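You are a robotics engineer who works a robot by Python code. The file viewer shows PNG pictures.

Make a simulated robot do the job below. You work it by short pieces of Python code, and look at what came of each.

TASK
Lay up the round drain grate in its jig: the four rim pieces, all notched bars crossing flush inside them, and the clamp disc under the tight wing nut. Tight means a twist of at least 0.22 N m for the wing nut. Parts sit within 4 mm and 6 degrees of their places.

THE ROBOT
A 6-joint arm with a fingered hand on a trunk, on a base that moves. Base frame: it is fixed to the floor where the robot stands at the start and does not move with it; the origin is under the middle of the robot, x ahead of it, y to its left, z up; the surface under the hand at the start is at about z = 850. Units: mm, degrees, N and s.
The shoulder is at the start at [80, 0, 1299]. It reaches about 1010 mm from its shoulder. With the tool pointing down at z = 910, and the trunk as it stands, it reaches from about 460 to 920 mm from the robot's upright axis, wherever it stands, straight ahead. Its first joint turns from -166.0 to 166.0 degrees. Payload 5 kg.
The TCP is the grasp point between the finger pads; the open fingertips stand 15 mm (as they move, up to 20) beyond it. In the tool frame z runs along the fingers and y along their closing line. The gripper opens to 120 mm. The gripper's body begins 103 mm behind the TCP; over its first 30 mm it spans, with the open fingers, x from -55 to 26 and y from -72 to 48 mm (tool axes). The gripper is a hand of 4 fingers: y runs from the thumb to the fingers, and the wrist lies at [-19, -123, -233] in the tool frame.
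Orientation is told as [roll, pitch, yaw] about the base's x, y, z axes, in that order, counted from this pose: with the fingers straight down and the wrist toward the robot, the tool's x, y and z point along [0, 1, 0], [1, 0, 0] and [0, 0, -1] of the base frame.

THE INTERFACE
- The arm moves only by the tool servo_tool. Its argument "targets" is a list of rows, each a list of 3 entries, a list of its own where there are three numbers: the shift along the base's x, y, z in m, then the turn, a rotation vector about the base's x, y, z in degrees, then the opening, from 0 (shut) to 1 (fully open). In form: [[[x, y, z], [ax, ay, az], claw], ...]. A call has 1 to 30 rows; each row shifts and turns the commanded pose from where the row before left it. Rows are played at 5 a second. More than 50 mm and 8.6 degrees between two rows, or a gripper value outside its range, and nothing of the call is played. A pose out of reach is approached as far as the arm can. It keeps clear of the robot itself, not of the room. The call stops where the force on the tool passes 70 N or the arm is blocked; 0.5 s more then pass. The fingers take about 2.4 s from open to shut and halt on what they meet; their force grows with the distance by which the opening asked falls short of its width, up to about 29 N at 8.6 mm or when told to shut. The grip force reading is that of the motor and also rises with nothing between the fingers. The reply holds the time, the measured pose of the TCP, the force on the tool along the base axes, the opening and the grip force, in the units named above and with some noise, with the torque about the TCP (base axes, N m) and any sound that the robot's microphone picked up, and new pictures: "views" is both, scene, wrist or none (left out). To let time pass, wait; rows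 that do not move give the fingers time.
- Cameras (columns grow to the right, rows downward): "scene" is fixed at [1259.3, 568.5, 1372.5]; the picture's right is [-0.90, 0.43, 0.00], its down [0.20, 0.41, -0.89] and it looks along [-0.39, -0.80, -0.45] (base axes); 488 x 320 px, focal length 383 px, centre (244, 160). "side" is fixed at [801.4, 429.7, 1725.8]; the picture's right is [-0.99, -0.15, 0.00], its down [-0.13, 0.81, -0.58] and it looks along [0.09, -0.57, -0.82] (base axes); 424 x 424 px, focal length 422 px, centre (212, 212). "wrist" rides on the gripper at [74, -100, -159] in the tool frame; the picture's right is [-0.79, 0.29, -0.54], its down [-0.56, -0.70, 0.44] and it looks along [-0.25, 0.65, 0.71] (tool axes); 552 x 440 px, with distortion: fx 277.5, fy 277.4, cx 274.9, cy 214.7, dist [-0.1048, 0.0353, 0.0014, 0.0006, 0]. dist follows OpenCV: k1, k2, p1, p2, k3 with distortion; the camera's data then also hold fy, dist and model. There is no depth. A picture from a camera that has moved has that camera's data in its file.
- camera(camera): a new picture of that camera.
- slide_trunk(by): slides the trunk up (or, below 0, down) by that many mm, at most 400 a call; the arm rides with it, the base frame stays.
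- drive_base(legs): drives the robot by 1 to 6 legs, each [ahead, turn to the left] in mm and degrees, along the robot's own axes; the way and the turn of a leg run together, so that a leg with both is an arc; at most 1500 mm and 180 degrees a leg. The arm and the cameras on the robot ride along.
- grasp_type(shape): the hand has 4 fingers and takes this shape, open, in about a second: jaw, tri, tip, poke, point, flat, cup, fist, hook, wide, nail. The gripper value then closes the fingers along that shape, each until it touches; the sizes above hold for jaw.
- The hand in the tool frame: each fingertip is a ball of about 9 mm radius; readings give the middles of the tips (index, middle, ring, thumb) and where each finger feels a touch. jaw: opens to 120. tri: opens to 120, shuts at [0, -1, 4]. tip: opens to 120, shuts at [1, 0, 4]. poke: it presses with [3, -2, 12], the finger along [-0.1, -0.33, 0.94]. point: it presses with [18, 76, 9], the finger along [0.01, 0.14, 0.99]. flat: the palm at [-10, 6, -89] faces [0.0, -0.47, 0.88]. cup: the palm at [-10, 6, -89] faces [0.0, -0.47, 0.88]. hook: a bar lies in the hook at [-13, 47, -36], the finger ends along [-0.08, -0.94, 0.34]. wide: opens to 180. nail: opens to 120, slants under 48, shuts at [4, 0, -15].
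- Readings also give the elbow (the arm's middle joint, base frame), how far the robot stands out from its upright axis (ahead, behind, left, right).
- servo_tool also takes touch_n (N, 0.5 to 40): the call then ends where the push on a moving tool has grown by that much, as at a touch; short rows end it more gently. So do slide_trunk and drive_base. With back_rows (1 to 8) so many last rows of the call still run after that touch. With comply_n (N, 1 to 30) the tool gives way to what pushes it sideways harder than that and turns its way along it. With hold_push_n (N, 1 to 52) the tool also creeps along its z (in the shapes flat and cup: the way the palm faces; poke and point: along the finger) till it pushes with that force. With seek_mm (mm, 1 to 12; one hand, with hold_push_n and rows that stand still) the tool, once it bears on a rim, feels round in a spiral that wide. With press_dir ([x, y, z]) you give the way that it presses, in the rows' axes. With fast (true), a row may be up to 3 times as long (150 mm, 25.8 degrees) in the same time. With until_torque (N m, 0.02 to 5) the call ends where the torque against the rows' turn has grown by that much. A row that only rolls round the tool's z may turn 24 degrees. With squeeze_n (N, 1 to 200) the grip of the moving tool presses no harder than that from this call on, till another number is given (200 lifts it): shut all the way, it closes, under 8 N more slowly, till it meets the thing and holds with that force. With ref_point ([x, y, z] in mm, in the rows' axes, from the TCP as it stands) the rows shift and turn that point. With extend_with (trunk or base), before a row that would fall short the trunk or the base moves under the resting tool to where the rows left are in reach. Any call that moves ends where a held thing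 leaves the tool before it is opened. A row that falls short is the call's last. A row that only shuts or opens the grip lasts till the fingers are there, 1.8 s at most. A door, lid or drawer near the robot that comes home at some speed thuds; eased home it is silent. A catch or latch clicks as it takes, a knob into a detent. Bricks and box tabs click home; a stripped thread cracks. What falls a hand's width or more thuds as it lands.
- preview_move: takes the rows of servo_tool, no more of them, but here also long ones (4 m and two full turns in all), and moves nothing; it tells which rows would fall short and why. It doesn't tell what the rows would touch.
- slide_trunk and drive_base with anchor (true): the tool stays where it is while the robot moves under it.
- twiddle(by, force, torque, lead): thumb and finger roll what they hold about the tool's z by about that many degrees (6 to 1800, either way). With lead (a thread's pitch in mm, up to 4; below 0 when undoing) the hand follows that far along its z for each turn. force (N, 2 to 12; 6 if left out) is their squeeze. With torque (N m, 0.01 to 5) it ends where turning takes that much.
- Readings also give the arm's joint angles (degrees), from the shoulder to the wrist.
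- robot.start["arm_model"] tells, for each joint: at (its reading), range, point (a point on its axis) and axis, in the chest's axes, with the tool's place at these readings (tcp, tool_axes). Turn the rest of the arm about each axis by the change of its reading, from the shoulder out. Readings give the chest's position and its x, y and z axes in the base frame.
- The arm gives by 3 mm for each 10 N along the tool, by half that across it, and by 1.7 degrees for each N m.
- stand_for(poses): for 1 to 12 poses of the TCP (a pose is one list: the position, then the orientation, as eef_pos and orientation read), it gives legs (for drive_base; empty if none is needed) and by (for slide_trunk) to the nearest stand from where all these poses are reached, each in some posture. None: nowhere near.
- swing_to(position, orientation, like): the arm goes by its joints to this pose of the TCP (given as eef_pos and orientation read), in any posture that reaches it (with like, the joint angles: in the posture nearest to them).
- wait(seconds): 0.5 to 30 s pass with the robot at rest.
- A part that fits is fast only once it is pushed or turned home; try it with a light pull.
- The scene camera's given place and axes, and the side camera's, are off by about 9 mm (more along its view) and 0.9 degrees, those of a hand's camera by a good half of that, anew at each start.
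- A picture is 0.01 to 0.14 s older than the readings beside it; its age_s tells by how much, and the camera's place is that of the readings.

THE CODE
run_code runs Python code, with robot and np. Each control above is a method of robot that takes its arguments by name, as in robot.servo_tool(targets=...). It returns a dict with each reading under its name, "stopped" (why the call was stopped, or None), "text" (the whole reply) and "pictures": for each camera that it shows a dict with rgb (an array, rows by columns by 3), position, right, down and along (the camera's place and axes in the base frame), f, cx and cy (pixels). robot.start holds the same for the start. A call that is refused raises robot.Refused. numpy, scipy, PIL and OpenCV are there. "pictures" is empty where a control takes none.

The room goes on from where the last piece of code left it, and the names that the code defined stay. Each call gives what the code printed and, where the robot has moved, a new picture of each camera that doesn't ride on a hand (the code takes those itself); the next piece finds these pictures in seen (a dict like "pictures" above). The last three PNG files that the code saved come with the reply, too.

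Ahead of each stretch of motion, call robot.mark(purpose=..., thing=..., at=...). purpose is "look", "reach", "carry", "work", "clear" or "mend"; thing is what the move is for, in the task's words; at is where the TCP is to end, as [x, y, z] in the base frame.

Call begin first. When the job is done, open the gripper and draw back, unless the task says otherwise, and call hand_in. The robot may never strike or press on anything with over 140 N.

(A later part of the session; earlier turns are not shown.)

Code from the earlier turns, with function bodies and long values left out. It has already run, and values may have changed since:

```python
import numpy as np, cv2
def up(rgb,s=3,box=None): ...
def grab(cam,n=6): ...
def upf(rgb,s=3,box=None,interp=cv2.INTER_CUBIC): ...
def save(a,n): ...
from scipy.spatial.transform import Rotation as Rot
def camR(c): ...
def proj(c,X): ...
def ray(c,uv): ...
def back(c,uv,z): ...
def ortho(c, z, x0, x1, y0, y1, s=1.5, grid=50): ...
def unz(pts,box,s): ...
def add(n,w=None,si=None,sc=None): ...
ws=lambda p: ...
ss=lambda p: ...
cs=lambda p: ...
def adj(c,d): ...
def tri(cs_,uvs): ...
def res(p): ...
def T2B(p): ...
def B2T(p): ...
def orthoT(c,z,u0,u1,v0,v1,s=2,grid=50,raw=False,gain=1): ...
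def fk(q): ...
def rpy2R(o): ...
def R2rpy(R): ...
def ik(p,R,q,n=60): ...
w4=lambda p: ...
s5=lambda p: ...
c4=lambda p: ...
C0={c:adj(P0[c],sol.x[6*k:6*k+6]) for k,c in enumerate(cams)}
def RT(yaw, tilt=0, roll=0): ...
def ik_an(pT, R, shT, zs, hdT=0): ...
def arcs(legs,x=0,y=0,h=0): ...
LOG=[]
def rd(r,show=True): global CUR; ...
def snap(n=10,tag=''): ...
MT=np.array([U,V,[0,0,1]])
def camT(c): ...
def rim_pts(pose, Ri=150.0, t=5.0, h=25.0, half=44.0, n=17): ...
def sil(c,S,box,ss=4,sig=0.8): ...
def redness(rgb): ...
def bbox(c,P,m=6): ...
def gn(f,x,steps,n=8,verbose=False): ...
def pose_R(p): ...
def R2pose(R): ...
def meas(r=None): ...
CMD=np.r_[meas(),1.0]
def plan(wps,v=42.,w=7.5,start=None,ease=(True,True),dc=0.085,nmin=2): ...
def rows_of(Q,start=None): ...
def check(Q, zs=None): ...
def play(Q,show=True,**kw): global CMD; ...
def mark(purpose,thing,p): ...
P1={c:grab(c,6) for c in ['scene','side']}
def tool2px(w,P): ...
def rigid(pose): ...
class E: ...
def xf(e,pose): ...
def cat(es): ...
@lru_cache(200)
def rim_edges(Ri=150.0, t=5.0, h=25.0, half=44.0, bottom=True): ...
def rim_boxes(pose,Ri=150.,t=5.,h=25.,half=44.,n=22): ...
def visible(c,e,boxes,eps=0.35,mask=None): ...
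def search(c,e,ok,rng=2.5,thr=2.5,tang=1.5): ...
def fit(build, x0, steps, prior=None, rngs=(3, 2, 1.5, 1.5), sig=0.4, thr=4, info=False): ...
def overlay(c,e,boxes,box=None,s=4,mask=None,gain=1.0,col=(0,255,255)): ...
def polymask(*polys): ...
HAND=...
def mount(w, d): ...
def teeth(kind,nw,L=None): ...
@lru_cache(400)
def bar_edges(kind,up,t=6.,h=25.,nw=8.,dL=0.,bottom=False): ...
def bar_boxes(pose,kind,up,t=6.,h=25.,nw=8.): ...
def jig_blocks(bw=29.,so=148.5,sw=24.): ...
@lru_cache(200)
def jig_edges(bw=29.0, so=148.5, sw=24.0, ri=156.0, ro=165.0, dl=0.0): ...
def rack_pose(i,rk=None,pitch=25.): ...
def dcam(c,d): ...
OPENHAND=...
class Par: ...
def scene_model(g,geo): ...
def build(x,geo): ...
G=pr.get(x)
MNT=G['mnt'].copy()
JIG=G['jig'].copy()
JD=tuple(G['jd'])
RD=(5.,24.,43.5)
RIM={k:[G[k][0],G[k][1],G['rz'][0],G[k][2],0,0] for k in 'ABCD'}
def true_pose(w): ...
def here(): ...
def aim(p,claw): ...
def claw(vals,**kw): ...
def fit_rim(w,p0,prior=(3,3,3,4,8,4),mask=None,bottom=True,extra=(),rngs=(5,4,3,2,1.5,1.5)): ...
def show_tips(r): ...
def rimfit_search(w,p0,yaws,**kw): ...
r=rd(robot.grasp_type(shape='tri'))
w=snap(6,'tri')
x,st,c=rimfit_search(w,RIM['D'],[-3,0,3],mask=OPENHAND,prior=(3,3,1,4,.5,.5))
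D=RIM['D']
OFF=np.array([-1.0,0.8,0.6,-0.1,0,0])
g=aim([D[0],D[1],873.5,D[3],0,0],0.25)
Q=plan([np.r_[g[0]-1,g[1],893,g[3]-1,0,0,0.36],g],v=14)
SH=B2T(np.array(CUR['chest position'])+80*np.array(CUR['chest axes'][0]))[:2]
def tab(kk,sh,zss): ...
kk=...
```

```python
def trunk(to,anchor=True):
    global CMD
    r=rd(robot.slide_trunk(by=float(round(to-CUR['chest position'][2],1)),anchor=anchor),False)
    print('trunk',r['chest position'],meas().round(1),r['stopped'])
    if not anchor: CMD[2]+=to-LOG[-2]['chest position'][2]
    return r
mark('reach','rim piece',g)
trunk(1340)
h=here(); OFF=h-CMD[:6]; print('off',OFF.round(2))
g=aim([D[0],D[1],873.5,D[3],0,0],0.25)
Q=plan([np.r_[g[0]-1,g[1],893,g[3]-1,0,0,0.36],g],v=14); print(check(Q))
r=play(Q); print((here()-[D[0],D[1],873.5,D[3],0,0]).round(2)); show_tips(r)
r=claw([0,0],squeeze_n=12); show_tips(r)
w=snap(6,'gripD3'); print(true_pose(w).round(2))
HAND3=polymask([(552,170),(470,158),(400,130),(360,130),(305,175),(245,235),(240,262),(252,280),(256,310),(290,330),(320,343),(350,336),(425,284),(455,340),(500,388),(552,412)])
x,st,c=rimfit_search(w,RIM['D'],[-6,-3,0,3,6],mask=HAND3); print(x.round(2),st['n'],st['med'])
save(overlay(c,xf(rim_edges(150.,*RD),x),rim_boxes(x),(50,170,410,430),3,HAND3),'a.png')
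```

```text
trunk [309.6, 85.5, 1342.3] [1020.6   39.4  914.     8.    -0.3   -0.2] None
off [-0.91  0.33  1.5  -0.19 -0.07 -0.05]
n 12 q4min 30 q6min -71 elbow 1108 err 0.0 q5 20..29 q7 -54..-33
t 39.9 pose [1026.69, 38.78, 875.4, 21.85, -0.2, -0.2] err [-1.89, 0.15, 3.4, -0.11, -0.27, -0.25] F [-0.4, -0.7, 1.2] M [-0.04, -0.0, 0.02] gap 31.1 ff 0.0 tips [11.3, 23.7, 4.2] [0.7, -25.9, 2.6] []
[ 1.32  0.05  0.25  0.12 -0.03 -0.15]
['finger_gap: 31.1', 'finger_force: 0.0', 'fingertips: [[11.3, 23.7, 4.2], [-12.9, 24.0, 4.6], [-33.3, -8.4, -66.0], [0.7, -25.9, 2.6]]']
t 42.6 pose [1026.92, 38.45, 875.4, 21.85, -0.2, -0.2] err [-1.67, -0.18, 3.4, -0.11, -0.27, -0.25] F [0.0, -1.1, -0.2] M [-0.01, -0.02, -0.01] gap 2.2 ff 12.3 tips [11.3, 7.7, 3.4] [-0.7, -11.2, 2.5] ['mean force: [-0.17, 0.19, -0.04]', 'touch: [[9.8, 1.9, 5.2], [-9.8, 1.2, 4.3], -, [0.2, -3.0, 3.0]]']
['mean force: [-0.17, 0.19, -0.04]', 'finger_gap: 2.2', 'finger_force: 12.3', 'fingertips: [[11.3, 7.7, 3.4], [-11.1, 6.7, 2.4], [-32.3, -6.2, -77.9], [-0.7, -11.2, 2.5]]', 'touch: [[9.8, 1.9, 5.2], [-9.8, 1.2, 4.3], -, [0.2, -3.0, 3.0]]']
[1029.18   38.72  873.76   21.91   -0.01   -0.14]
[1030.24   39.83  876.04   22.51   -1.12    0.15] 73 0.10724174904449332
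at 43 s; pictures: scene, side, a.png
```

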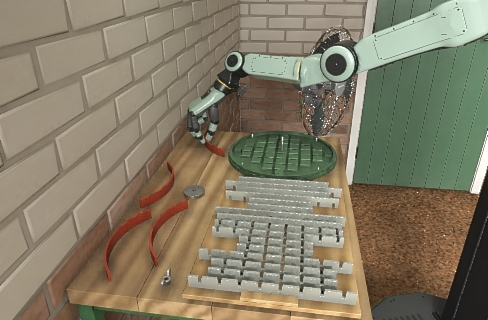

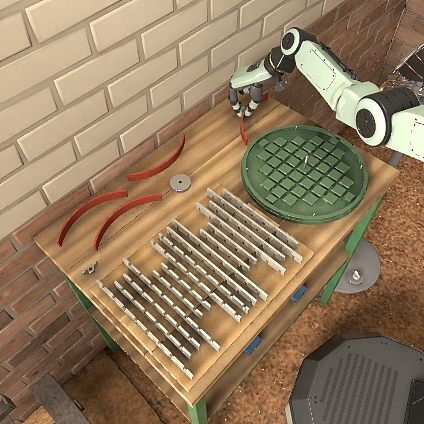

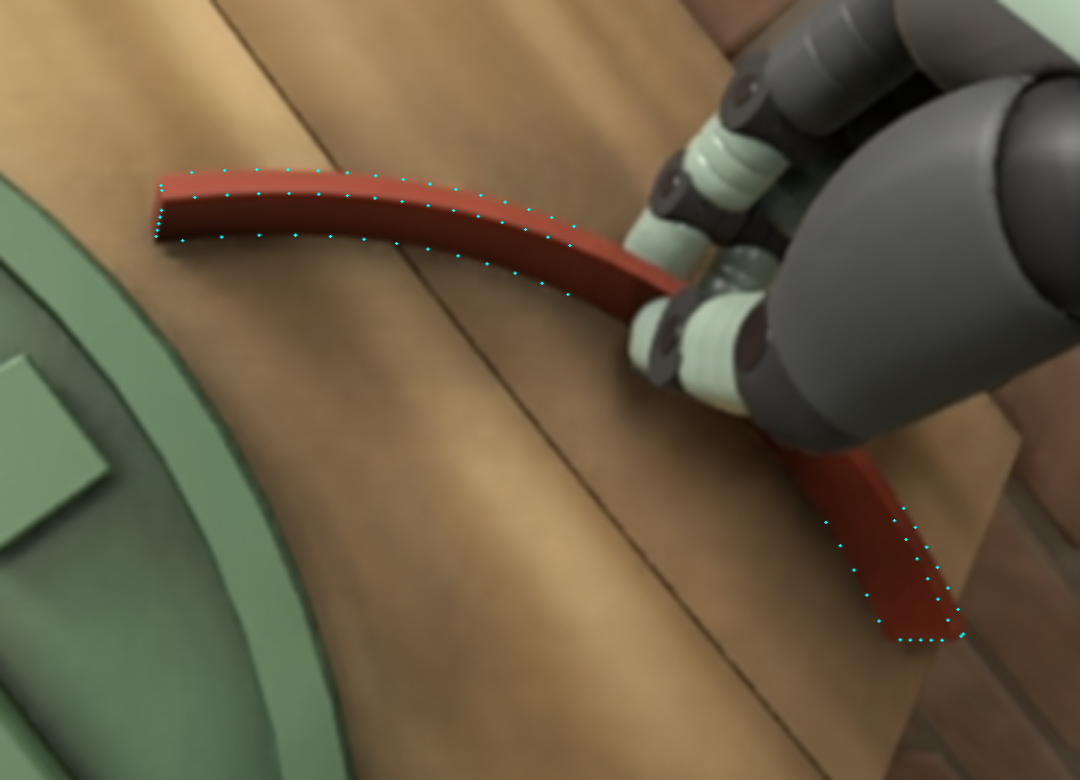

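```python
def Hm(pose):   # part pose -> 4x4 in the bench frame
    R,t=rigid(pose); H=np.eye(4); H[:3,:3]=R; H[:3,3]=t; return H
def Hp(H):
    e=Rot.from_matrix(H[:3,:3]).as_euler('xyz',degrees=True); return np.r_[H[:3,3],e[2],e[1],e[0]]
def Ht(p):      # tool pose -> 4x4 in the bench frame
    H=np.eye(4); H[:3,:3]=MT@pose_R(p); H[:3,3]=p[:3]; return H
def Htp(H): return np.r_[H[:3,3],R2pose(MT.T@H[:3,:3])]
def seat(ang,r=152.7,z=889.5):
    a=np.radians(ang+JIG[3]); return np.array([JIG[0]+r*np.cos(a),JIG[1]+r*np.sin(a),z,ang+JIG[3],0,0])
INH=np.linalg.inv(Ht(true_pose(w)))@Hm(x); print(INH.round(3))
def tool_for(part): return Htp(Hm(part)@np.linalg.inv(INH))
def part_at(tool): return Hp(Ht(tool)@INH)
OFF=true_pose(w)-CMD[:6]
s=seat(0); up_=s+[0,0,17,0,0,0]; tp=tool_for(up_); print(tp.round(2)); tp[4:]=0
g=aim(tp,0)
mark('carry','rim piece',aim(tool_for(s),0))
Q=plan([np.r_[CMD[:2],CMD[2]+16,CMD[3:]],np.r_[CMD[0]-25,CMD[1]+12,912,17,0,0,0],np.r_[g[0]+8,g[1]-4,910,1,0,0,0],g],v=22); print(check(Q))
r=play(Q); show_tips(r)
w=snap(10,'overFar'); w['mask']=HAND3; tp=true_pose(w); print(tp.round(2))
x,st,c=fit_rim(w,part_at(tp),mask=HAND3,rngs=(8,6,4,3,2,1.5,1.5)); print(x.round(2),st['n'],st['med'],st['sd'].round(2))
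save(overlay(c,cat([xf(rim_edges(150.,*RD),x),xf(jig_edges(*JD),[*JIG,0,0])]),rim_boxes(x),(0,150,460,440),2.8,HAND3,1.2),'a.png')
```

```text
[[ 0.01   1.    -0.005  0.627]
 [ 1.    -0.011 -0.02   1.396]
 [-0.02  -0.005 -1.    -2.278]
 [ 0.     0.     0.     1.   ]]
[920.81  94.55 904.25  -1.    -1.13  -0.3 ]
n 10 q4min 32 q6min -84 elbow 1005 err 0.0 q5 12..29 q7 -53..-17
t 45.1 pose [919.03, 95.41, 904.8, -1.25, -0.1, -0.1] err [-1.18, 0.94, 2.31, -0.3, -0.17, -0.29] F [0.2, -0.3, -2.5] M [0.01, -0.01, 0.02] gap 1.9 ff 12.3 tips [10.4, 8.0, 4.8] [-0.7, -11.2, 2.5] ['touch: [[9.9, 0.8, 5.3], [-11.6, 1.2, 4.4], -, [0.0, -2.5, 1.8]]']
['finger_gap: 1.9', 'finger_force: 12.3', 'fingertips: [[10.4, 8.0, 4.8], [-11.1, 6.7, 2.4], [-33.9, -4.3, -77.9], [-0.7, -11.2, 2.5]]', 'touch: [[9.9, 0.8, 5.3], [-11.6, 1.2, 4.4], -, [0.0, -2.5, 1.8]]']
[918.8   97.27 904.79  -1.21   0.07  -0.05]
[919.76  97.57 906.71  -0.37  -4.99  -0.98] 71 0.11143277062787141 [0.26 0.31 0.56 0.15 0.33 0.55]
at 45 s; pictures: scene, side, a.png
```

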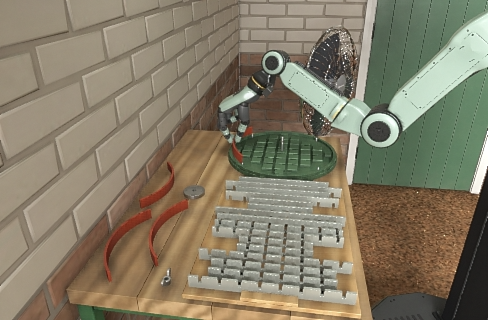

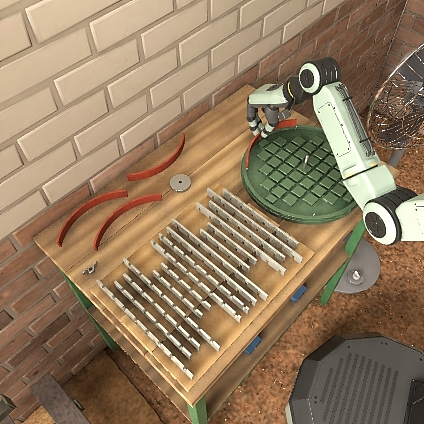

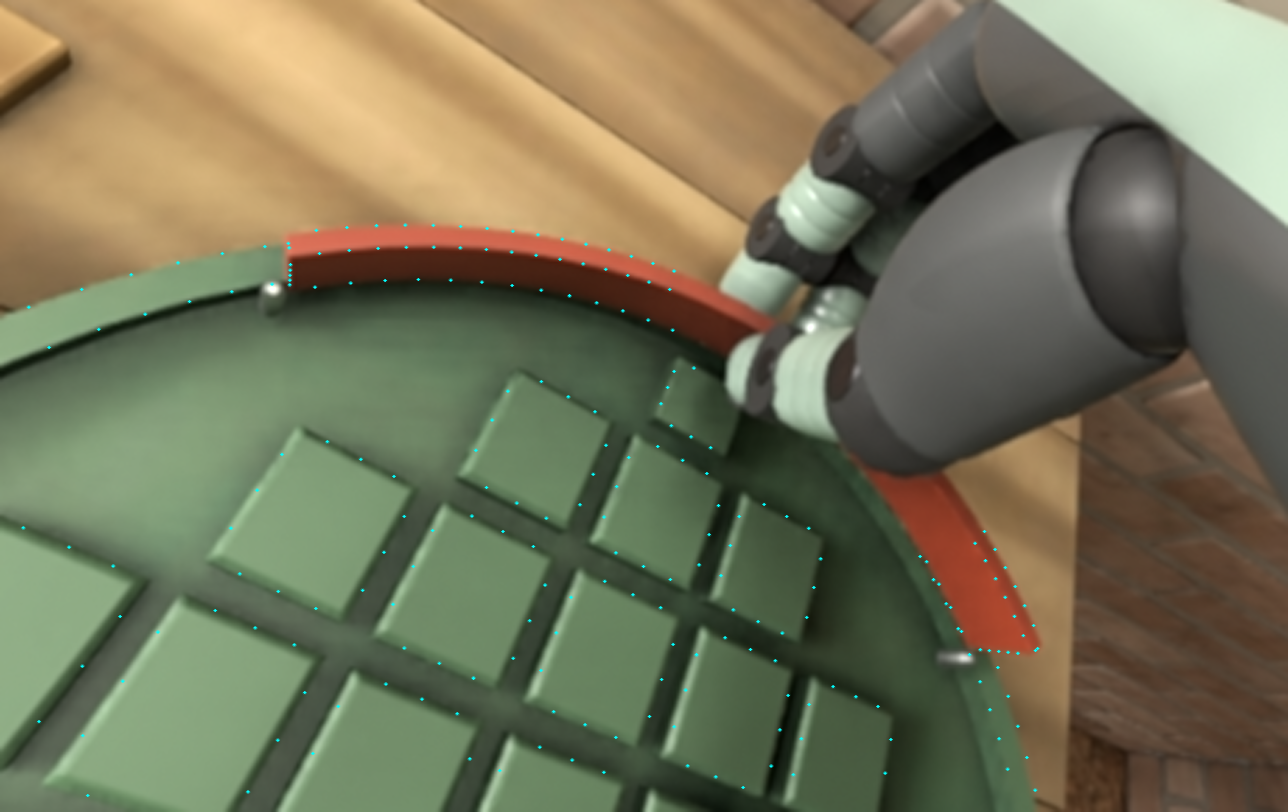

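```python
def fit_jig(w,boxes,mask,prior=(1.5,1.5,1.5,.15,.15,.15),jd=None):
    c0=mount(w,MNT); e=xf(jig_edges(*(jd or JD)),[*JIG,0,0])
    d,st=fit(lambda d,geo:[(dcam(c0,d),e,boxes,mask)],np.zeros(6),0.02,prior,rngs=(3,2,1.5,1.5),thr=3); return d,st
d,st=fit_jig(w,rim_boxes(x),HAND3); print(d.round(2),st['n'],st['med'])
c0=mount(w,MNT)
def b(y,geo): return [(dcam(c0,y[:6]),xf(jig_edges(*y[6:]),[*JIG,0,0]),rim_boxes(x),HAND3)]
y,st=fit(b,np.r_[d,JD],0.02,[1.5,1.5,1.5,.15,.15,.15]+[1]*6,rngs=(2,1.5,1.5),thr=3); print(y.round(2),st['n'],st['med'])
cc=dcam(c0,d)
for uv in ((272,290),(968,657)):
    p=back(cc,unz(uv,(0,150),2.8),877.5)[0]-np.r_[JIG[:2],0]; print(p.round(1),np.hypot(*p[:2]).round(1),np.degrees(np.arctan2(p[1],p[0])).round(1))
save(upf(w['rgb']*1.4,10,(50,220,180,330)),'a.png')
save(upf(w['rgb']*1.5,10,(240,320,400,440)),'b.png')
```

```text
[ 0.43 -0.73  0.67  0.03  0.    0.  ] 132 0.2293331414700543
[  0.81  -1.39  -0.33   0.08   0.03  -0.03  28.42 148.35  23.2  154.84 164.01   2.01] 146 0.28198681680684456
[108.4 106.8 877.5] 152.2 44.6
[ 107.2 -106.7  877.5] 151.3 -44.9
at 45 s; pictures: a.png, b.png
```

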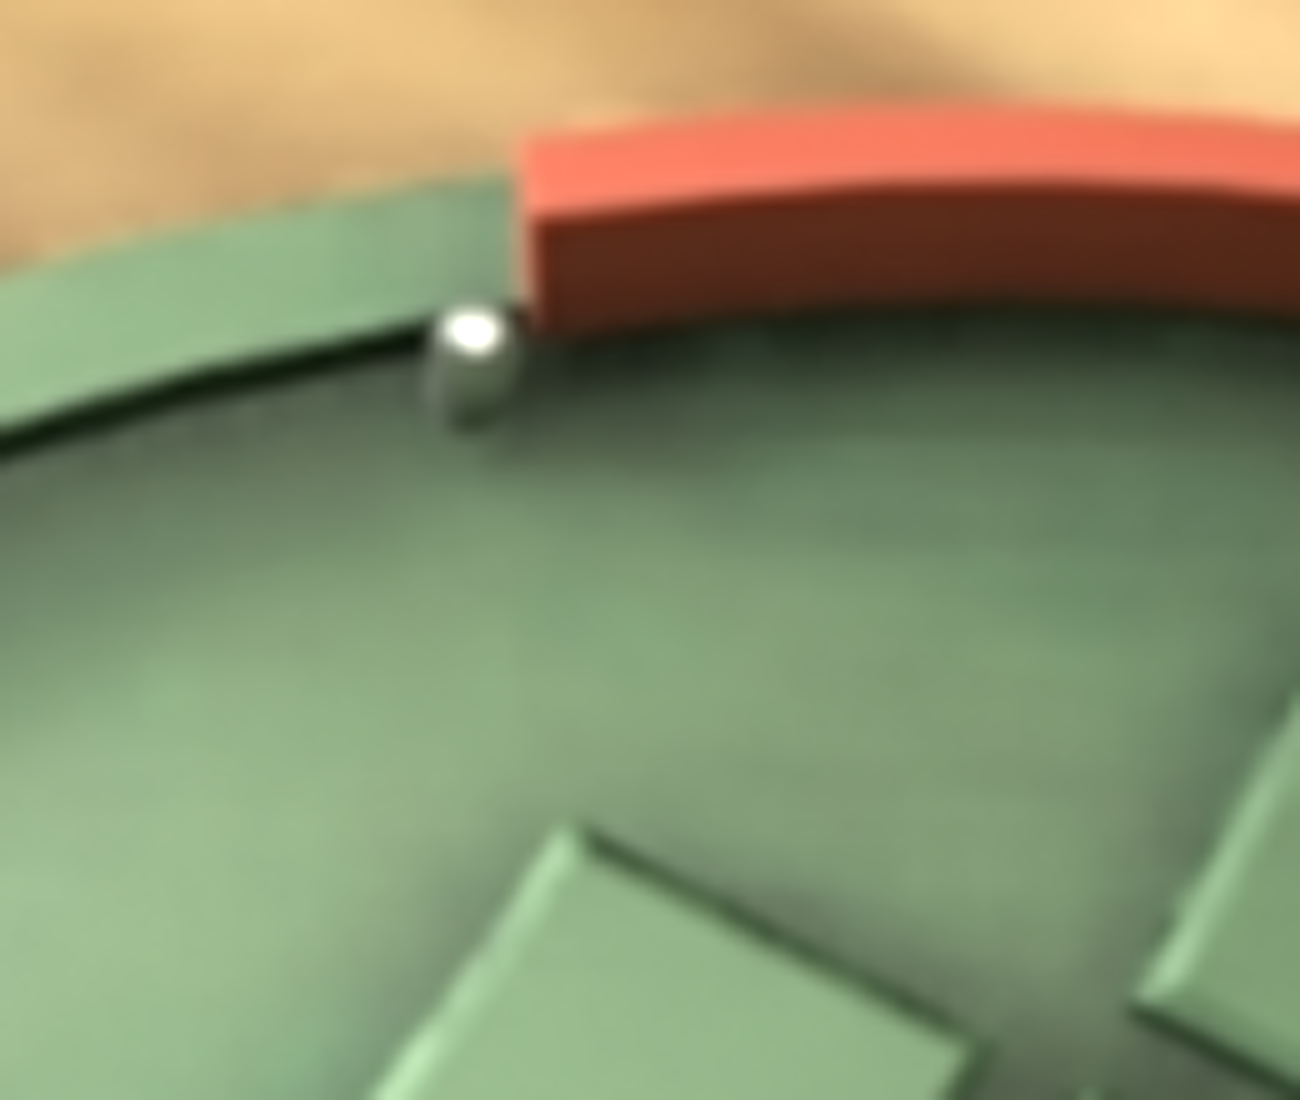

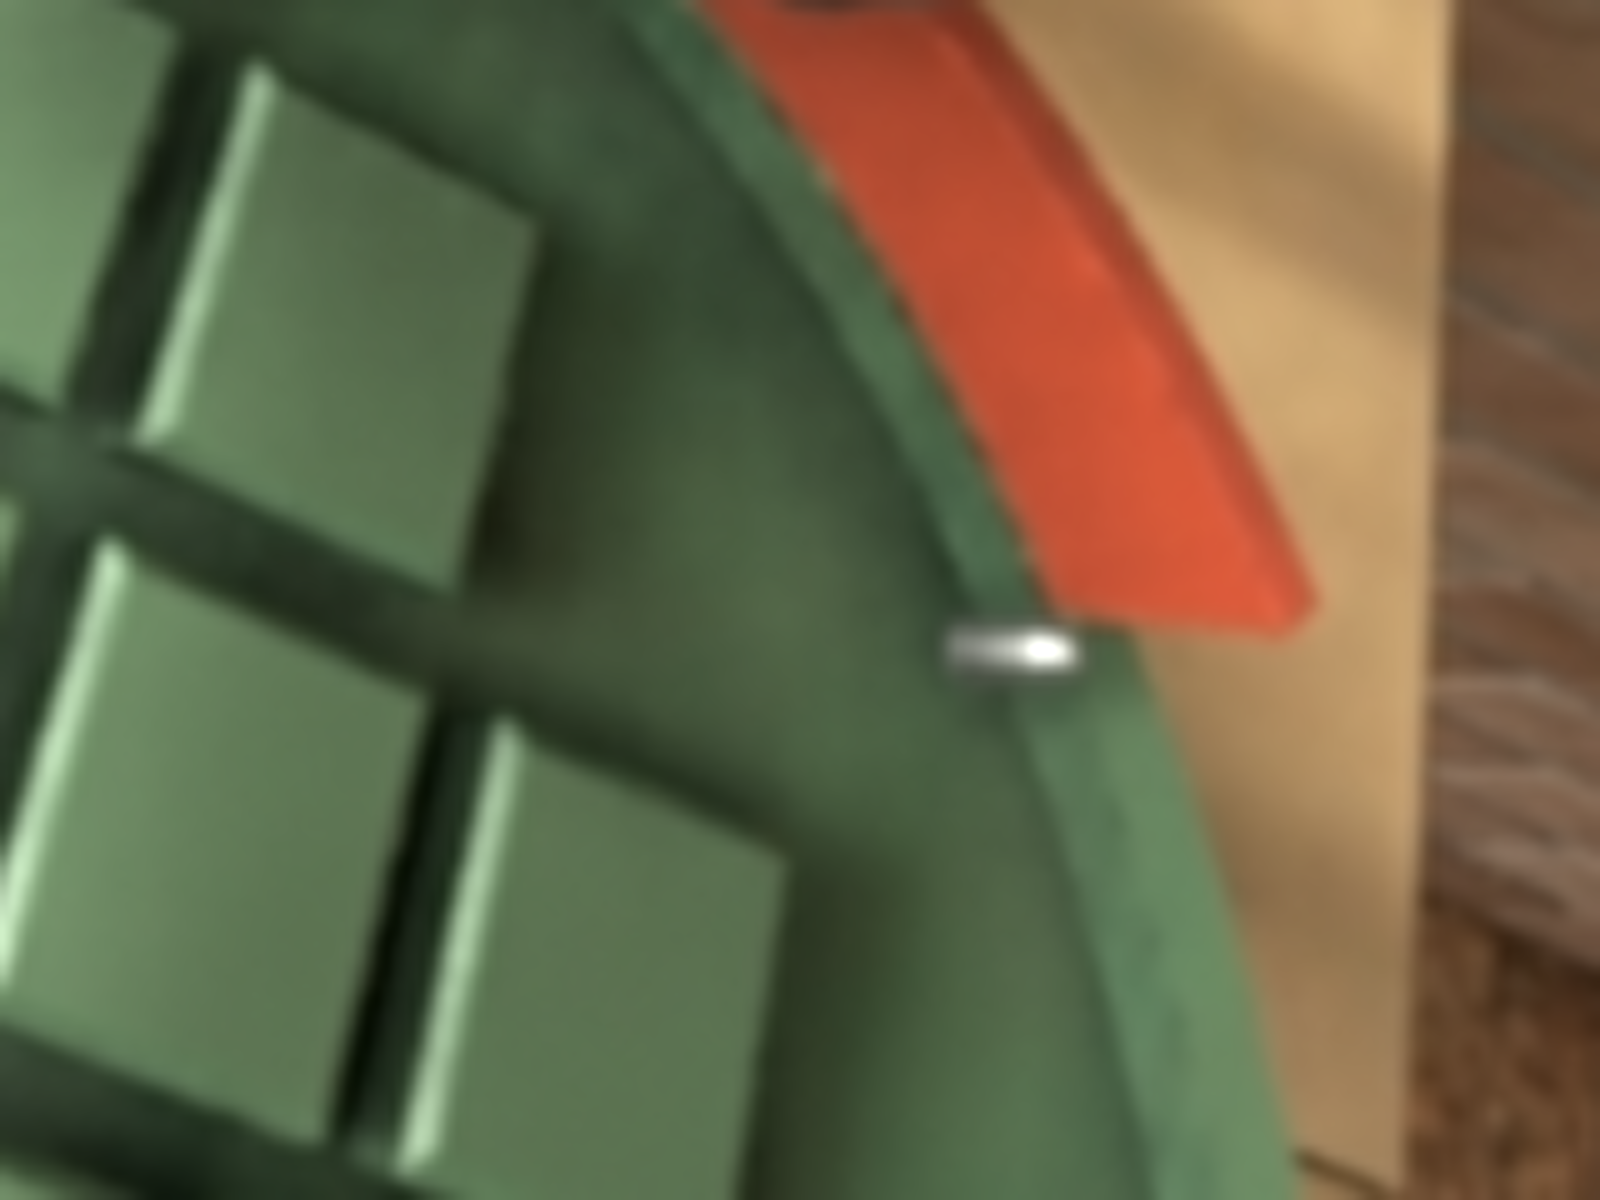

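```python
FLOOR=864.7
def look_rim(tag,n=8,rngs=(6,4,3,2,1.5,1.5),extra=(),bottom=True):
    global INH,OFF,DC
    w=snap(n,tag); w['mask']=HAND3; tp=true_pose(w)
    x,st,c=fit_rim(w,part_at(tp),mask=HAND3,rngs=rngs,extra=extra,bottom=bottom)
    INH=np.linalg.inv(Ht(tp))@Hm(x)
    d,s2=fit_jig(w,rim_boxes(x)+list(extra),HAND3,prior=(1.5,1.5,0.7,.08,.08,.08))
    w['rim']=x.copy(); DC=d
    x[:3]+=d[:3]; OFF=tp+np.r_[d[:3],0,0,0]-CMD[:6]
    print(tag,'part',x.round(2),'n',st['n'],round(st['med'],2),'cam',d.round(2),s2['n'],round(s2['med'],2),'inhand',INH[:3,3].round(1))
    return x,w,c
def rel_seat(x,ang):
    s=seat(ang,152.); H=np.linalg.inv(Hm(s))@Hm(x); b=(H@[0,0,-24,1])[:3]; p=Hp(H)
    print('  bottom radial %.2f tangential %.2f height over floor %.1f yaw %.2f pitch %.2f roll %.2f'%(152+b[0],b[1],b[2]+s[2]-FLOOR,p[3],p[4],p[5])); return np.r_[152+b[0],b[1],b[2]+s[2]-FLOOR,p[3:]]
INH=np.linalg.inv(Ht(tp))@Hm(x); OFF=tp+np.r_[d[:3],0,0,0]-CMD[:6]
rel_seat(x+np.r_[d[:3],0,0,0],0)
g=aim(tool_for(seat(0,151.5,FLOOR+24+12)),0); print(g.round(2))
r=play(plan([g],v=6,w=2.5,nmin=3))
x,w,c=look_rim('far2'); rel_seat(x,0)
```

```text
bottom radial 152.70 tangential 1.25 height over floor 18.8 yaw 0.02 pitch -4.99 roll -0.98
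[920.92  92.83 895.9   -0.88  -4.93   1.1    0.  ]
t 47.2 pose [919.13, 93.66, 897.6, -1.15, -5.3, 0.8] err [-1.79, 0.83, 1.7, -0.26, -0.37, -0.3] F [-0.3, 0.4, -1.4] M [-0.05, -0.02, 0.03] gap 1.9 ff 12.2 tips [10.4, 8.0, 4.8] [-0.7, -11.2, 2.5] ['touch: [[11.0, 1.4, 5.0], [-10.9, 0.7, 4.2], -, [-0.7, -3.2, 1.5]]']
far2 part [920.54  94.27 900.69  -0.49  -0.11   0.01] n 73 0.17 cam [ 1.16 -0.2   0.66  0.   -0.01  0.03] 148 0.28 inhand [ 0.1  1.  -1.9]
  bottom radial 151.03 tangential -0.90 height over floor 12.0 yaw -0.10 pitch -0.11 roll 0.01
at 47 s; pictures: scene, side
```

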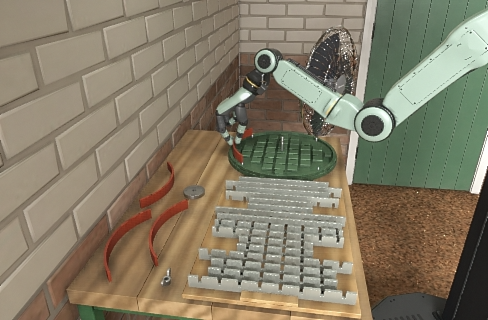

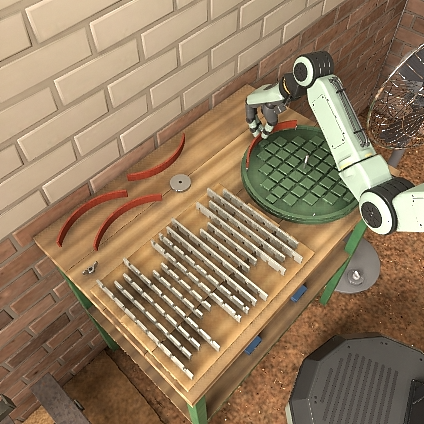

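```python
g1=aim(tool_for(seat(0,151.6,FLOOR+24+8)),0); g2=aim(tool_for(seat(0,151.9,FLOOR+24-2)),0)
r=play(plan([g1,g2],v=2.5,nmin=3,ease=(False,True)),touch_n=4)
x,w,c=look_rim('far3',bottom=False); rel_seat(x,0)
save(overlay(dcam(c,DC),cat([xf(rim_edges(150.,*RD),x),xf(jig_edges(*JD),[*JIG,0,0])]),rim_boxes(x),(30,170,430,440),3,HAND3,1.2),'a.png')
```

```text
t 49.1 pose [921.32, 94.18, 887.7, -1.15, -5.1, 1.0] err [-0.52, 0.45, 5.79, -0.36, -0.07, -0.09] F [1.0, -0.3, -0.5] M [0.06, -0.07, 0.0] gap 0.7 ff 11.7 tips [10.5, 6.9, 4.8] [-0.7, -11.2, 2.5] ['touch: [[10.6, 3.3, 8.5], [-10.7, 0.0, 3.0], -, [0.1, -4.4, 2.6]]', "stopped in row 7: the force on the tool changed by as much as was asked; the commanded pose now lies on the row's line, as far along as the tool got"]
far3 part [921.71  95.01 890.17  -0.38   1.15   0.29] n 55 0.11 cam [ 0.24  0.34  0.51 -0.    0.    0.03] 141 0.27 inhand [ 0.   0.7 -1.6]
  bottom radial 151.66 tangential -0.03 height over floor 1.5 yaw 0.01 pitch 1.15 roll 0.29
at 49 s; pictures: scene, side, a.png
```

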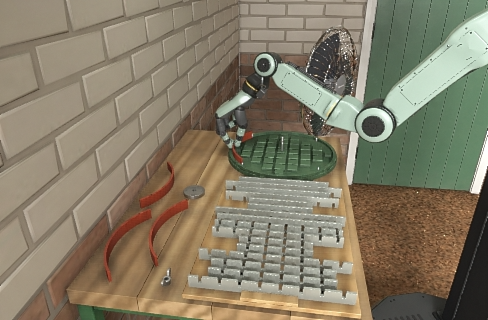

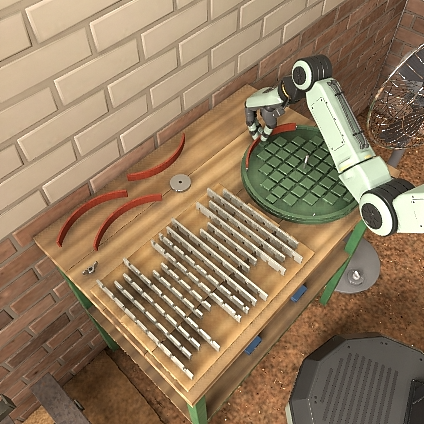

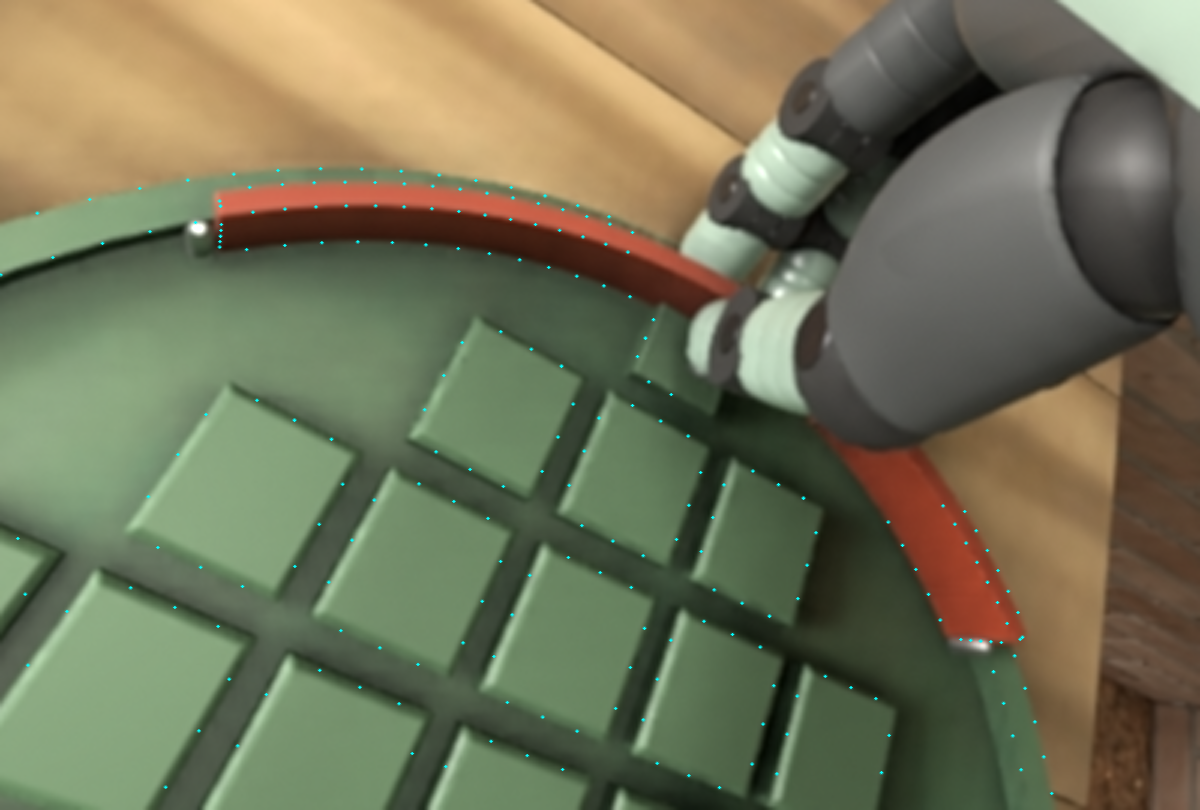

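```python
def rel(du=0,dv=0,dz=0,c=None,dyaw=0,base=None):
    p=np.array(CMD if base is None else base,float).copy(); p[:4]+=[du,dv,dz,dyaw]
    if c is not None: p[6]=c
    return p
mark('work','rim piece',rel(1.3))
r=play([rel(0.7),rel(1.3)])
mark('clear','rim piece',rel(0,0,40))
r=claw([0.14],show=False)
g=rel(0,0,42,0.2); g[4:6]=0
r=play(plan([rel(0,0,18,0.16),g],v=20))
w=snap(8,'far_done'); w['mask']=HAND
def fit_placed_rim(w,ang,mask,z=890.,extra=()):
    p0=seat(ang,152.3,z); d,s2=fit_jig(w,rim_boxes(p0)+list(extra),mask,prior=(1.5,1.5,0.7,.08,.08,.08))
    x,st,c=fit_rim(w,p0-np.r_[d[:3],0,0,0],mask=mask,rngs=(3,2,1.5,1.5),extra=extra,bottom=False,prior=(3,3,3,2,1,1)); x[:3]+=d[:3]
    print('cam',d.round(2),'n',st['n'],'top z',x[2].round(2)); rel_seat(x,ang); return x,dcam(c,d)
x,c=fit_placed_rim(w,0,HAND); PLACED={'far':x}
save(overlay(c,cat([xf(rim_edges(150.,*RD),x),xf(jig_edges(*JD),[*JIG,0,0])]),rim_boxes(x),(30,200,430,440),3,HAND,1.2),'a.png')
```

```text
t 49.7 pose [922.62, 94.22, 887.2, -1.15, -5.1, 1.0] err [0.0, 0.04, -0.5, 0.0, 0.0, 0.0] F [-0.0, 0.7, -0.1] M [0.04, -0.01, 0.0] gap 0.4 ff 12.1 tips [10.5, 6.9, 4.8] [-0.7, -11.2, 2.5] ['touch: [[9.1, 2.9, 8.3], [-10.6, 0.0, 3.9], -, [-0.6, -3.9, 3.2]]']
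t 52.7 pose [922.29, 94.35, 929.7, -0.85, -0.3, 0.1] err [-0.33, 0.17, 0.0, 0.3, -0.3, 0.1] F [0.1, -0.4, 0.1] M [-0.03, 0.01, 0.01] gap 23.7 ff 0.2 tips [11.0, 20.6, 3.8] [0.0, -20.4, 3.0] []
cam [ 0.99  0.73 -0.21  0.    0.01 -0.02] n 75 top z 888.87
  bottom radial 152.65 tangential -0.35 height over floor 0.2 yaw 0.43 pitch 0.11 roll 0.14
at 53 s; pictures: scene, side, a.png
```

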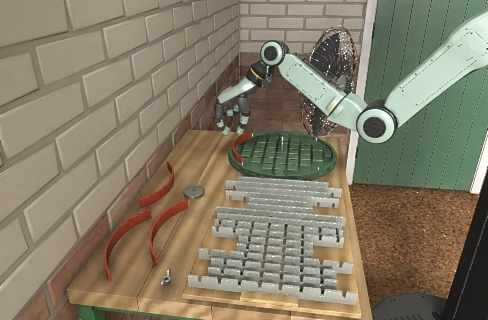

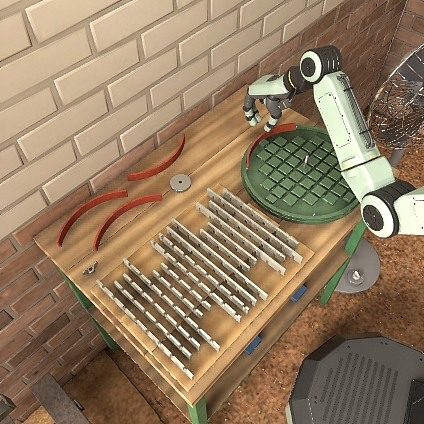

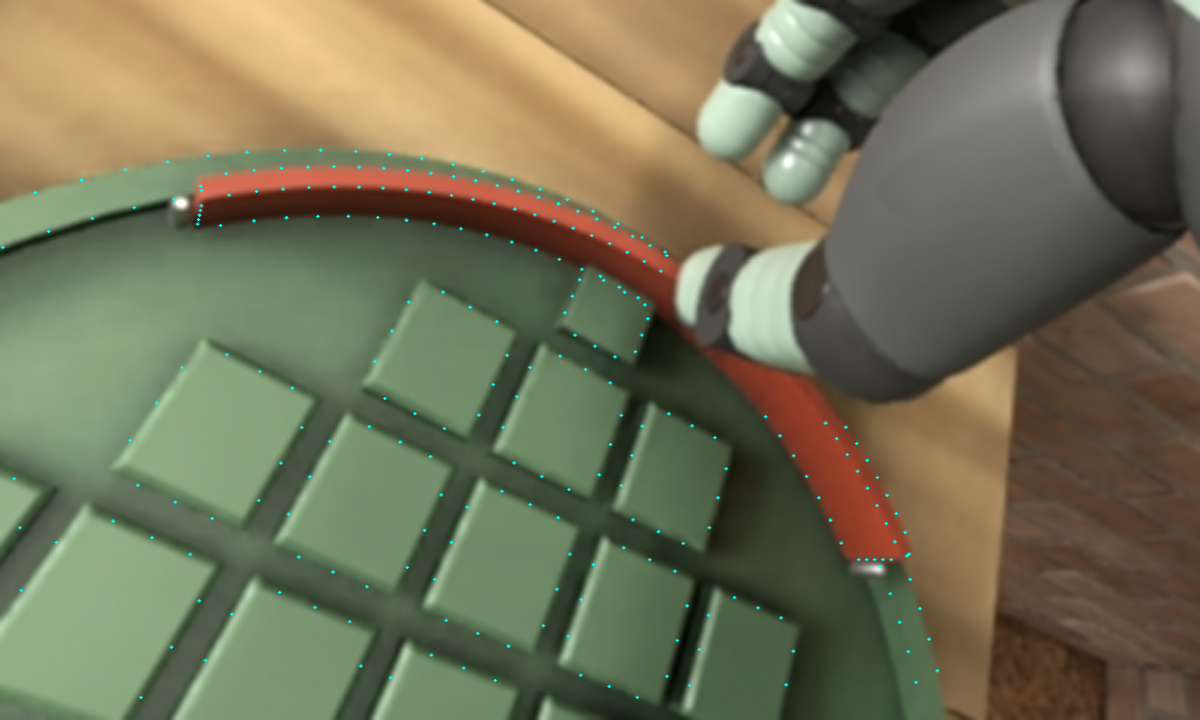

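```python
def fit_fixed(name,pic,parts_e,parts_b,mask=None):
    c0=camT(C0[name]); c0['rgb']=pic['rgb']
    d,st=fit(lambda d,geo:[(dcam(c0,d),parts_e,parts_b,mask)],np.zeros(6),0.02,[8,8,8,.6,.6,.6],rngs=(2,1.5,1.25,1,1),thr=4); print(name,d.round(2),st['n'],st['med']); return dcam(c0,d)
e0,b0=scene_model(G,True)
FX={n:fit_fixed(n,P1[n],e0,b0) for n in ('side','scene')}
def fixed(name,n=4):
    c={k:v for k,v in FX[name].items() if k!='lin'}; c['rgb']=grab(name,n)['rgb']; return c
def tool_view(c,tp,xplane=10,yr=(-90,90),zr=(-160,25),s=5):
    ys=np.arange(yr[1],yr[0],-1/s); zs=np.arange(zr[0],zr[1],1/s); Y,Z=np.meshgrid(ys,zs)
    H=Ht(tp); P=np.stack([np.full(Y.size,xplane),Y.ravel(),Z.ravel()],1)@H[:3,:3].T+H[:3,3]
    uv=proj(c,P).astype(np.float32); im=np.ascontiguousarray(np.clip(cv2.remap(np.asarray(c['rgb'],np.float32),uv[:,0].reshape(Y.shape),uv[:,1].reshape(Y.shape),cv2.INTER_CUBIC)*1.2,0,255).astype(np.uint8))
    for y in range(-80,yr[1],20):
        cv2.putText(im,str(y),(int((yr[1]-y)*s)-10,12),0,.4,(0,255,255),1)
        for z in range(-140,zr[1],20): cv2.drawMarker(im,(int((yr[1]-y)*s),int((z-zr[0])*s)),(0,255,255),cv2.MARKER_CROSS,6,1)
    for z in range(-140,zr[1],20): cv2.putText(im,str(z),(2,int((z-zr[0])*s)+4),0,.4,(0,255,255),1)
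    return im
save(tool_view(fixed('scene'),true_pose(w)),'a.png')
```

```text
side [ 9.25 -4.28  7.32  0.33  0.55 -0.15] 2701 0.16424597991949838
scene [ 5.98 -0.53  4.51  0.18  0.34 -0.22] 2131 0.17770010951541554
at 53 s; pictures: a.png
```

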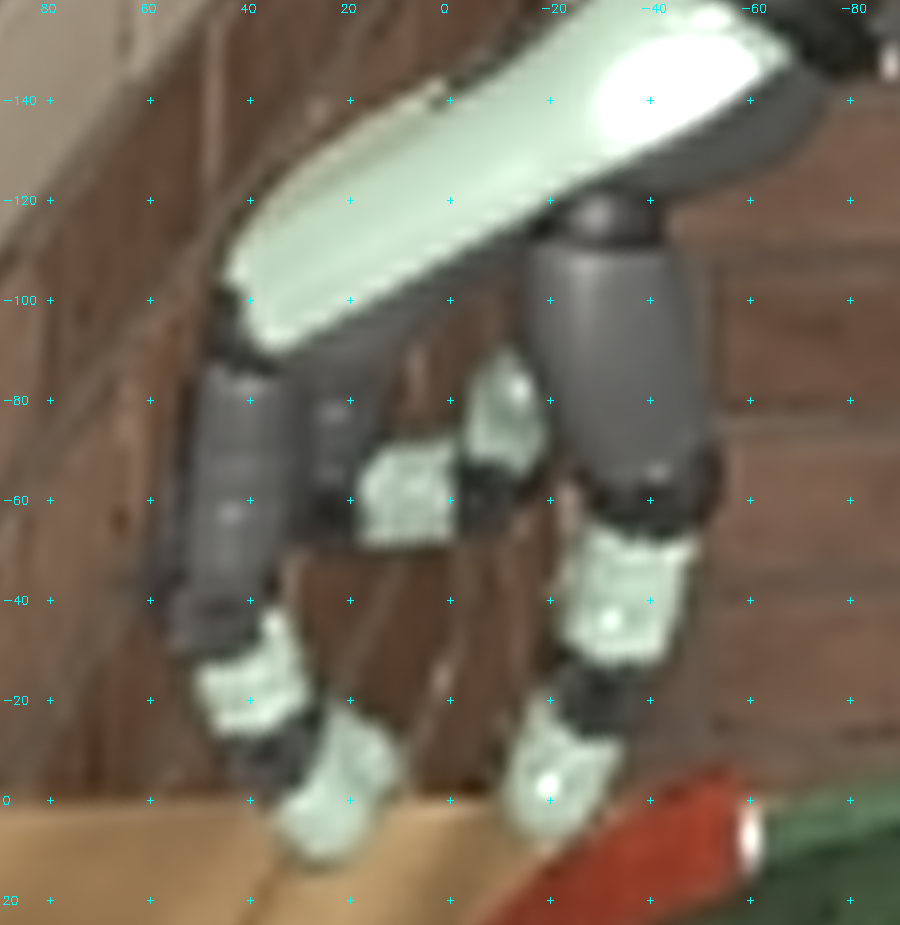

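```python
def sync():
    global OFF
    h=here(); OFF=h-CMD[:6]; return h
sync(); print(OFF.round(2))
C=RIM['C']; tC=[C[0]-0.5,C[1],874.3,C[3]-180,0,0]
g=aim(tC,0.2); mark('reach','rim piece',g)
Q=plan([rel(0,0,0,base=np.r_[g[0]-25,g[1]-45,925,g[3:]]),rel(0,0,18,base=g)],v=40); print(check(Q))
r=play(Q); w=snap(8,'aboveC'); w['mask']=HAND; h=sync(); print((h-tC).round(2))
x,st,c=fit_rim(w,C,mask=HAND,prior=(3,3,2,2,.3,.3),rngs=(4,3,2,1.5,1.5)); print(x.round(2),st['n'],st['med']); w['rimC']=x
save(overlay(c,xf(rim_edges(150.,*RD),x),rim_boxes(x),(0,80,460,440),2.2,HAND,1.1),'a.png')
```

```text
[-0.43 -0.09  0.58  0.26 -0.06  0.1 ]
n 10 q4min 61 q6min -87 elbow 1014 err 0.0 q5 -3..11 q7 -15..4
t 55.8 pose [1057.02, 328.23, 893.2, -0.35, -0.0, 0.1] err [1.79, 0.17, 1.48, 0.01, -0.06, 0.2] F [-0.4, 0.7, -0.9] M [-0.03, 0.01, 0.04] gap 23.8 ff 0.0 tips [11.0, 20.6, 3.8] [0.0, -20.4, 3.0] []
[ 2.62 -0.41 18.8  -0.22  0.27  0.14]
[1054.01  327.59  874.54  179.67    0.03    0.04] 61 0.08649292850614691
at 56 s; pictures: scene, side, a.png
```

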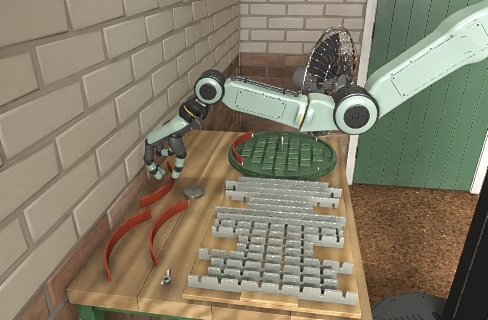

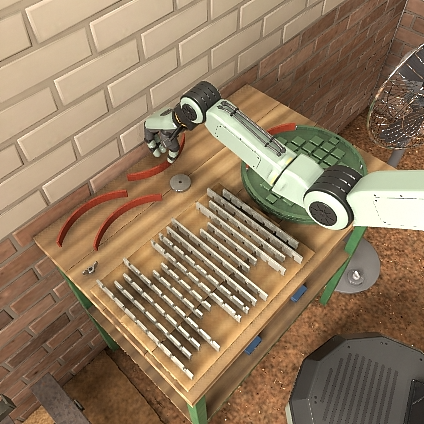

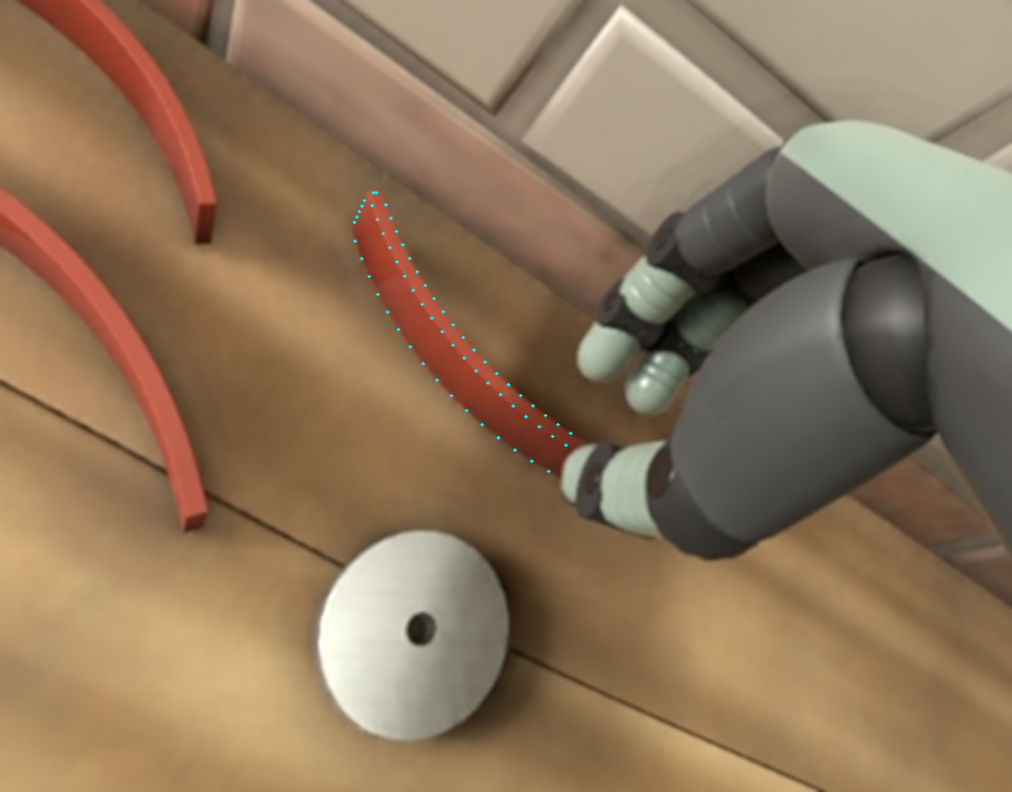

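```python
C=RIM['C']=x.copy(); tC=[C[0]-0.5,C[1],874.0,C[3]-180,0,0]
r=play(plan([aim(tC,0.2)],v=9)); 
r=claw([0,0],squeeze_n=12); show_tips(r)
w=snap(6,'gripC'); tp=true_pose(w); print((tp-tC).round(2))
x,st,c=fit_rim(w,C,mask=HAND3,prior=(3,3,2,3,2,1)); print(x.round(2),st['n'],st['med'])
INH=np.linalg.inv(Ht(tp))@Hm(x); OFF=tp-CMD[:6]
assert st['n']>30 and r['finger_force']>5
tp=tool_for(seat(180,151.6,FLOOR+24+19)); tp[4:]=[3,0]; g=aim(tp,0); print(g.round(1))
Q=plan([rel(0,0,18),np.r_[CMD[0]-60,CMD[1]-30,935,CMD[3:]],np.r_[800,190,962,CMD[3:]],np.r_[670,115,950,g[3:]],np.r_[g[0]+3,g[1]+1,920,g[3:]],g],v=40); print(check(Q))
pv=robot.preview_move(targets=rows_of(Q))['text']; print(pv.split('\n')[0])
if pv.startswith('every'):
    mark('carry','rim piece',rel(0,0,-19,base=g)); r=play(Q); show_tips(r)
    x,w,c=look_rim('near1',rngs=(8,6,4,3,2,1.5,1.5)); rel_seat(x,180)
    save(overlay(dcam(c,DC),cat([xf(rim_edges(150.,*RD),x),xf(jig_edges(*JD),[*JIG,0,0])]),rim_boxes(x),(0,60,460,440),2.6,HAND3,1.2),'a.png')
```

```text
t 57.2 pose [1051.73, 328.38, 873.7, -0.35, -0.3, -0.5] err [0.4, 0.29, 1.07, 0.03, -0.09, -0.26] F [-0.7, -0.5, 0.6] M [0.0, -0.02, 0.0] gap 23.8 ff 0.1 tips [11.0, 20.6, 3.8] [0.0, -20.4, 3.0] []
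t 58.9 pose [1051.59, 328.41, 873.6, -0.25, -0.3, -0.5] err [0.26, 0.32, 0.97, 0.13, -0.09, -0.26] F [0.2, 0.6, 1.1] M [-0.03, -0.02, 0.05] gap 1.2 ff 11.8 tips [11.4, 9.3, 4.5] [0.0, -11.8, 3.6] ['mean force: [0.14, 0.23, 0.35]', 'touch: [[12.1, 2.5, 3.3], [-11.7, 3.1, 6.0], -, [1.3, -2.7, 3.2]]']
['mean force: [0.14, 0.23, 0.35]', 'finger_gap: 1.2', 'finger_force: 11.8', 'fingertips: [[11.4, 9.3, 4.5], [-12.6, 8.8, 5.8], [-33.1, -7.9, -70.1], [0.0, -11.8, 3.6]]', 'touch: [[12.1, 2.5, 3.3], [-11.7, 3.1, 6.0], -, [1.3, -2.7, 3.2]]']
[-0.9   0.29 -1.14  0.04 -0.21 -0.47]
[1053.77  328.24  874.79  179.94    0.18    0.05] 49 0.09578071783499871
[615.5  97.1 905.5  -0.7   3.    0.2   0. ]
n 17 q4min 61 q6min -105 elbow 933 err 0.0 q5 -3..27 q7 -31..4
every row is in reach
t 62.7 pose [614.55, 98.38, 904.0, -0.65, 2.9, 0.5] err [-0.97, 1.27, -1.54, 0.06, -0.09, 0.26] F [0.1, -0.3, -2.5] M [-0.04, 0.04, -0.01] gap 1.5 ff 12.0 tips [11.6, 10.0, 4.9] [-0.5, -10.1, 2.6] ['touch: [[12.6, 2.9, 2.8], [-11.2, 1.8, 2.9], -, [-0.1, -3.7, 4.9]]']
['finger_gap: 1.5', 'finger_force: 12.0', 'fingertips: [[11.6, 10.0, 4.9], [-10.4, 7.6, 4.6], [-33.5, -4.6, -78.2], [-0.5, -10.1, 2.6]]', 'touch: [[12.6, 2.9, 2.8], [-11.2, 1.8, 2.9], -, [-0.1, -3.7, 4.9]]']
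near1 part [617.3   99.02 906.61 175.64  -9.08  -2.18] n 49 0.24 cam [0.31 1.86 0.5  0.07 0.02 0.03] 375 0.37 inhand [-0.6  2.  -2.1]
  bottom radial 156.00 tangential -2.94 height over floor 18.2 yaw -3.97 pitch -9.08 roll -2.18
at 63 s; pictures: scene, side, a.png
```

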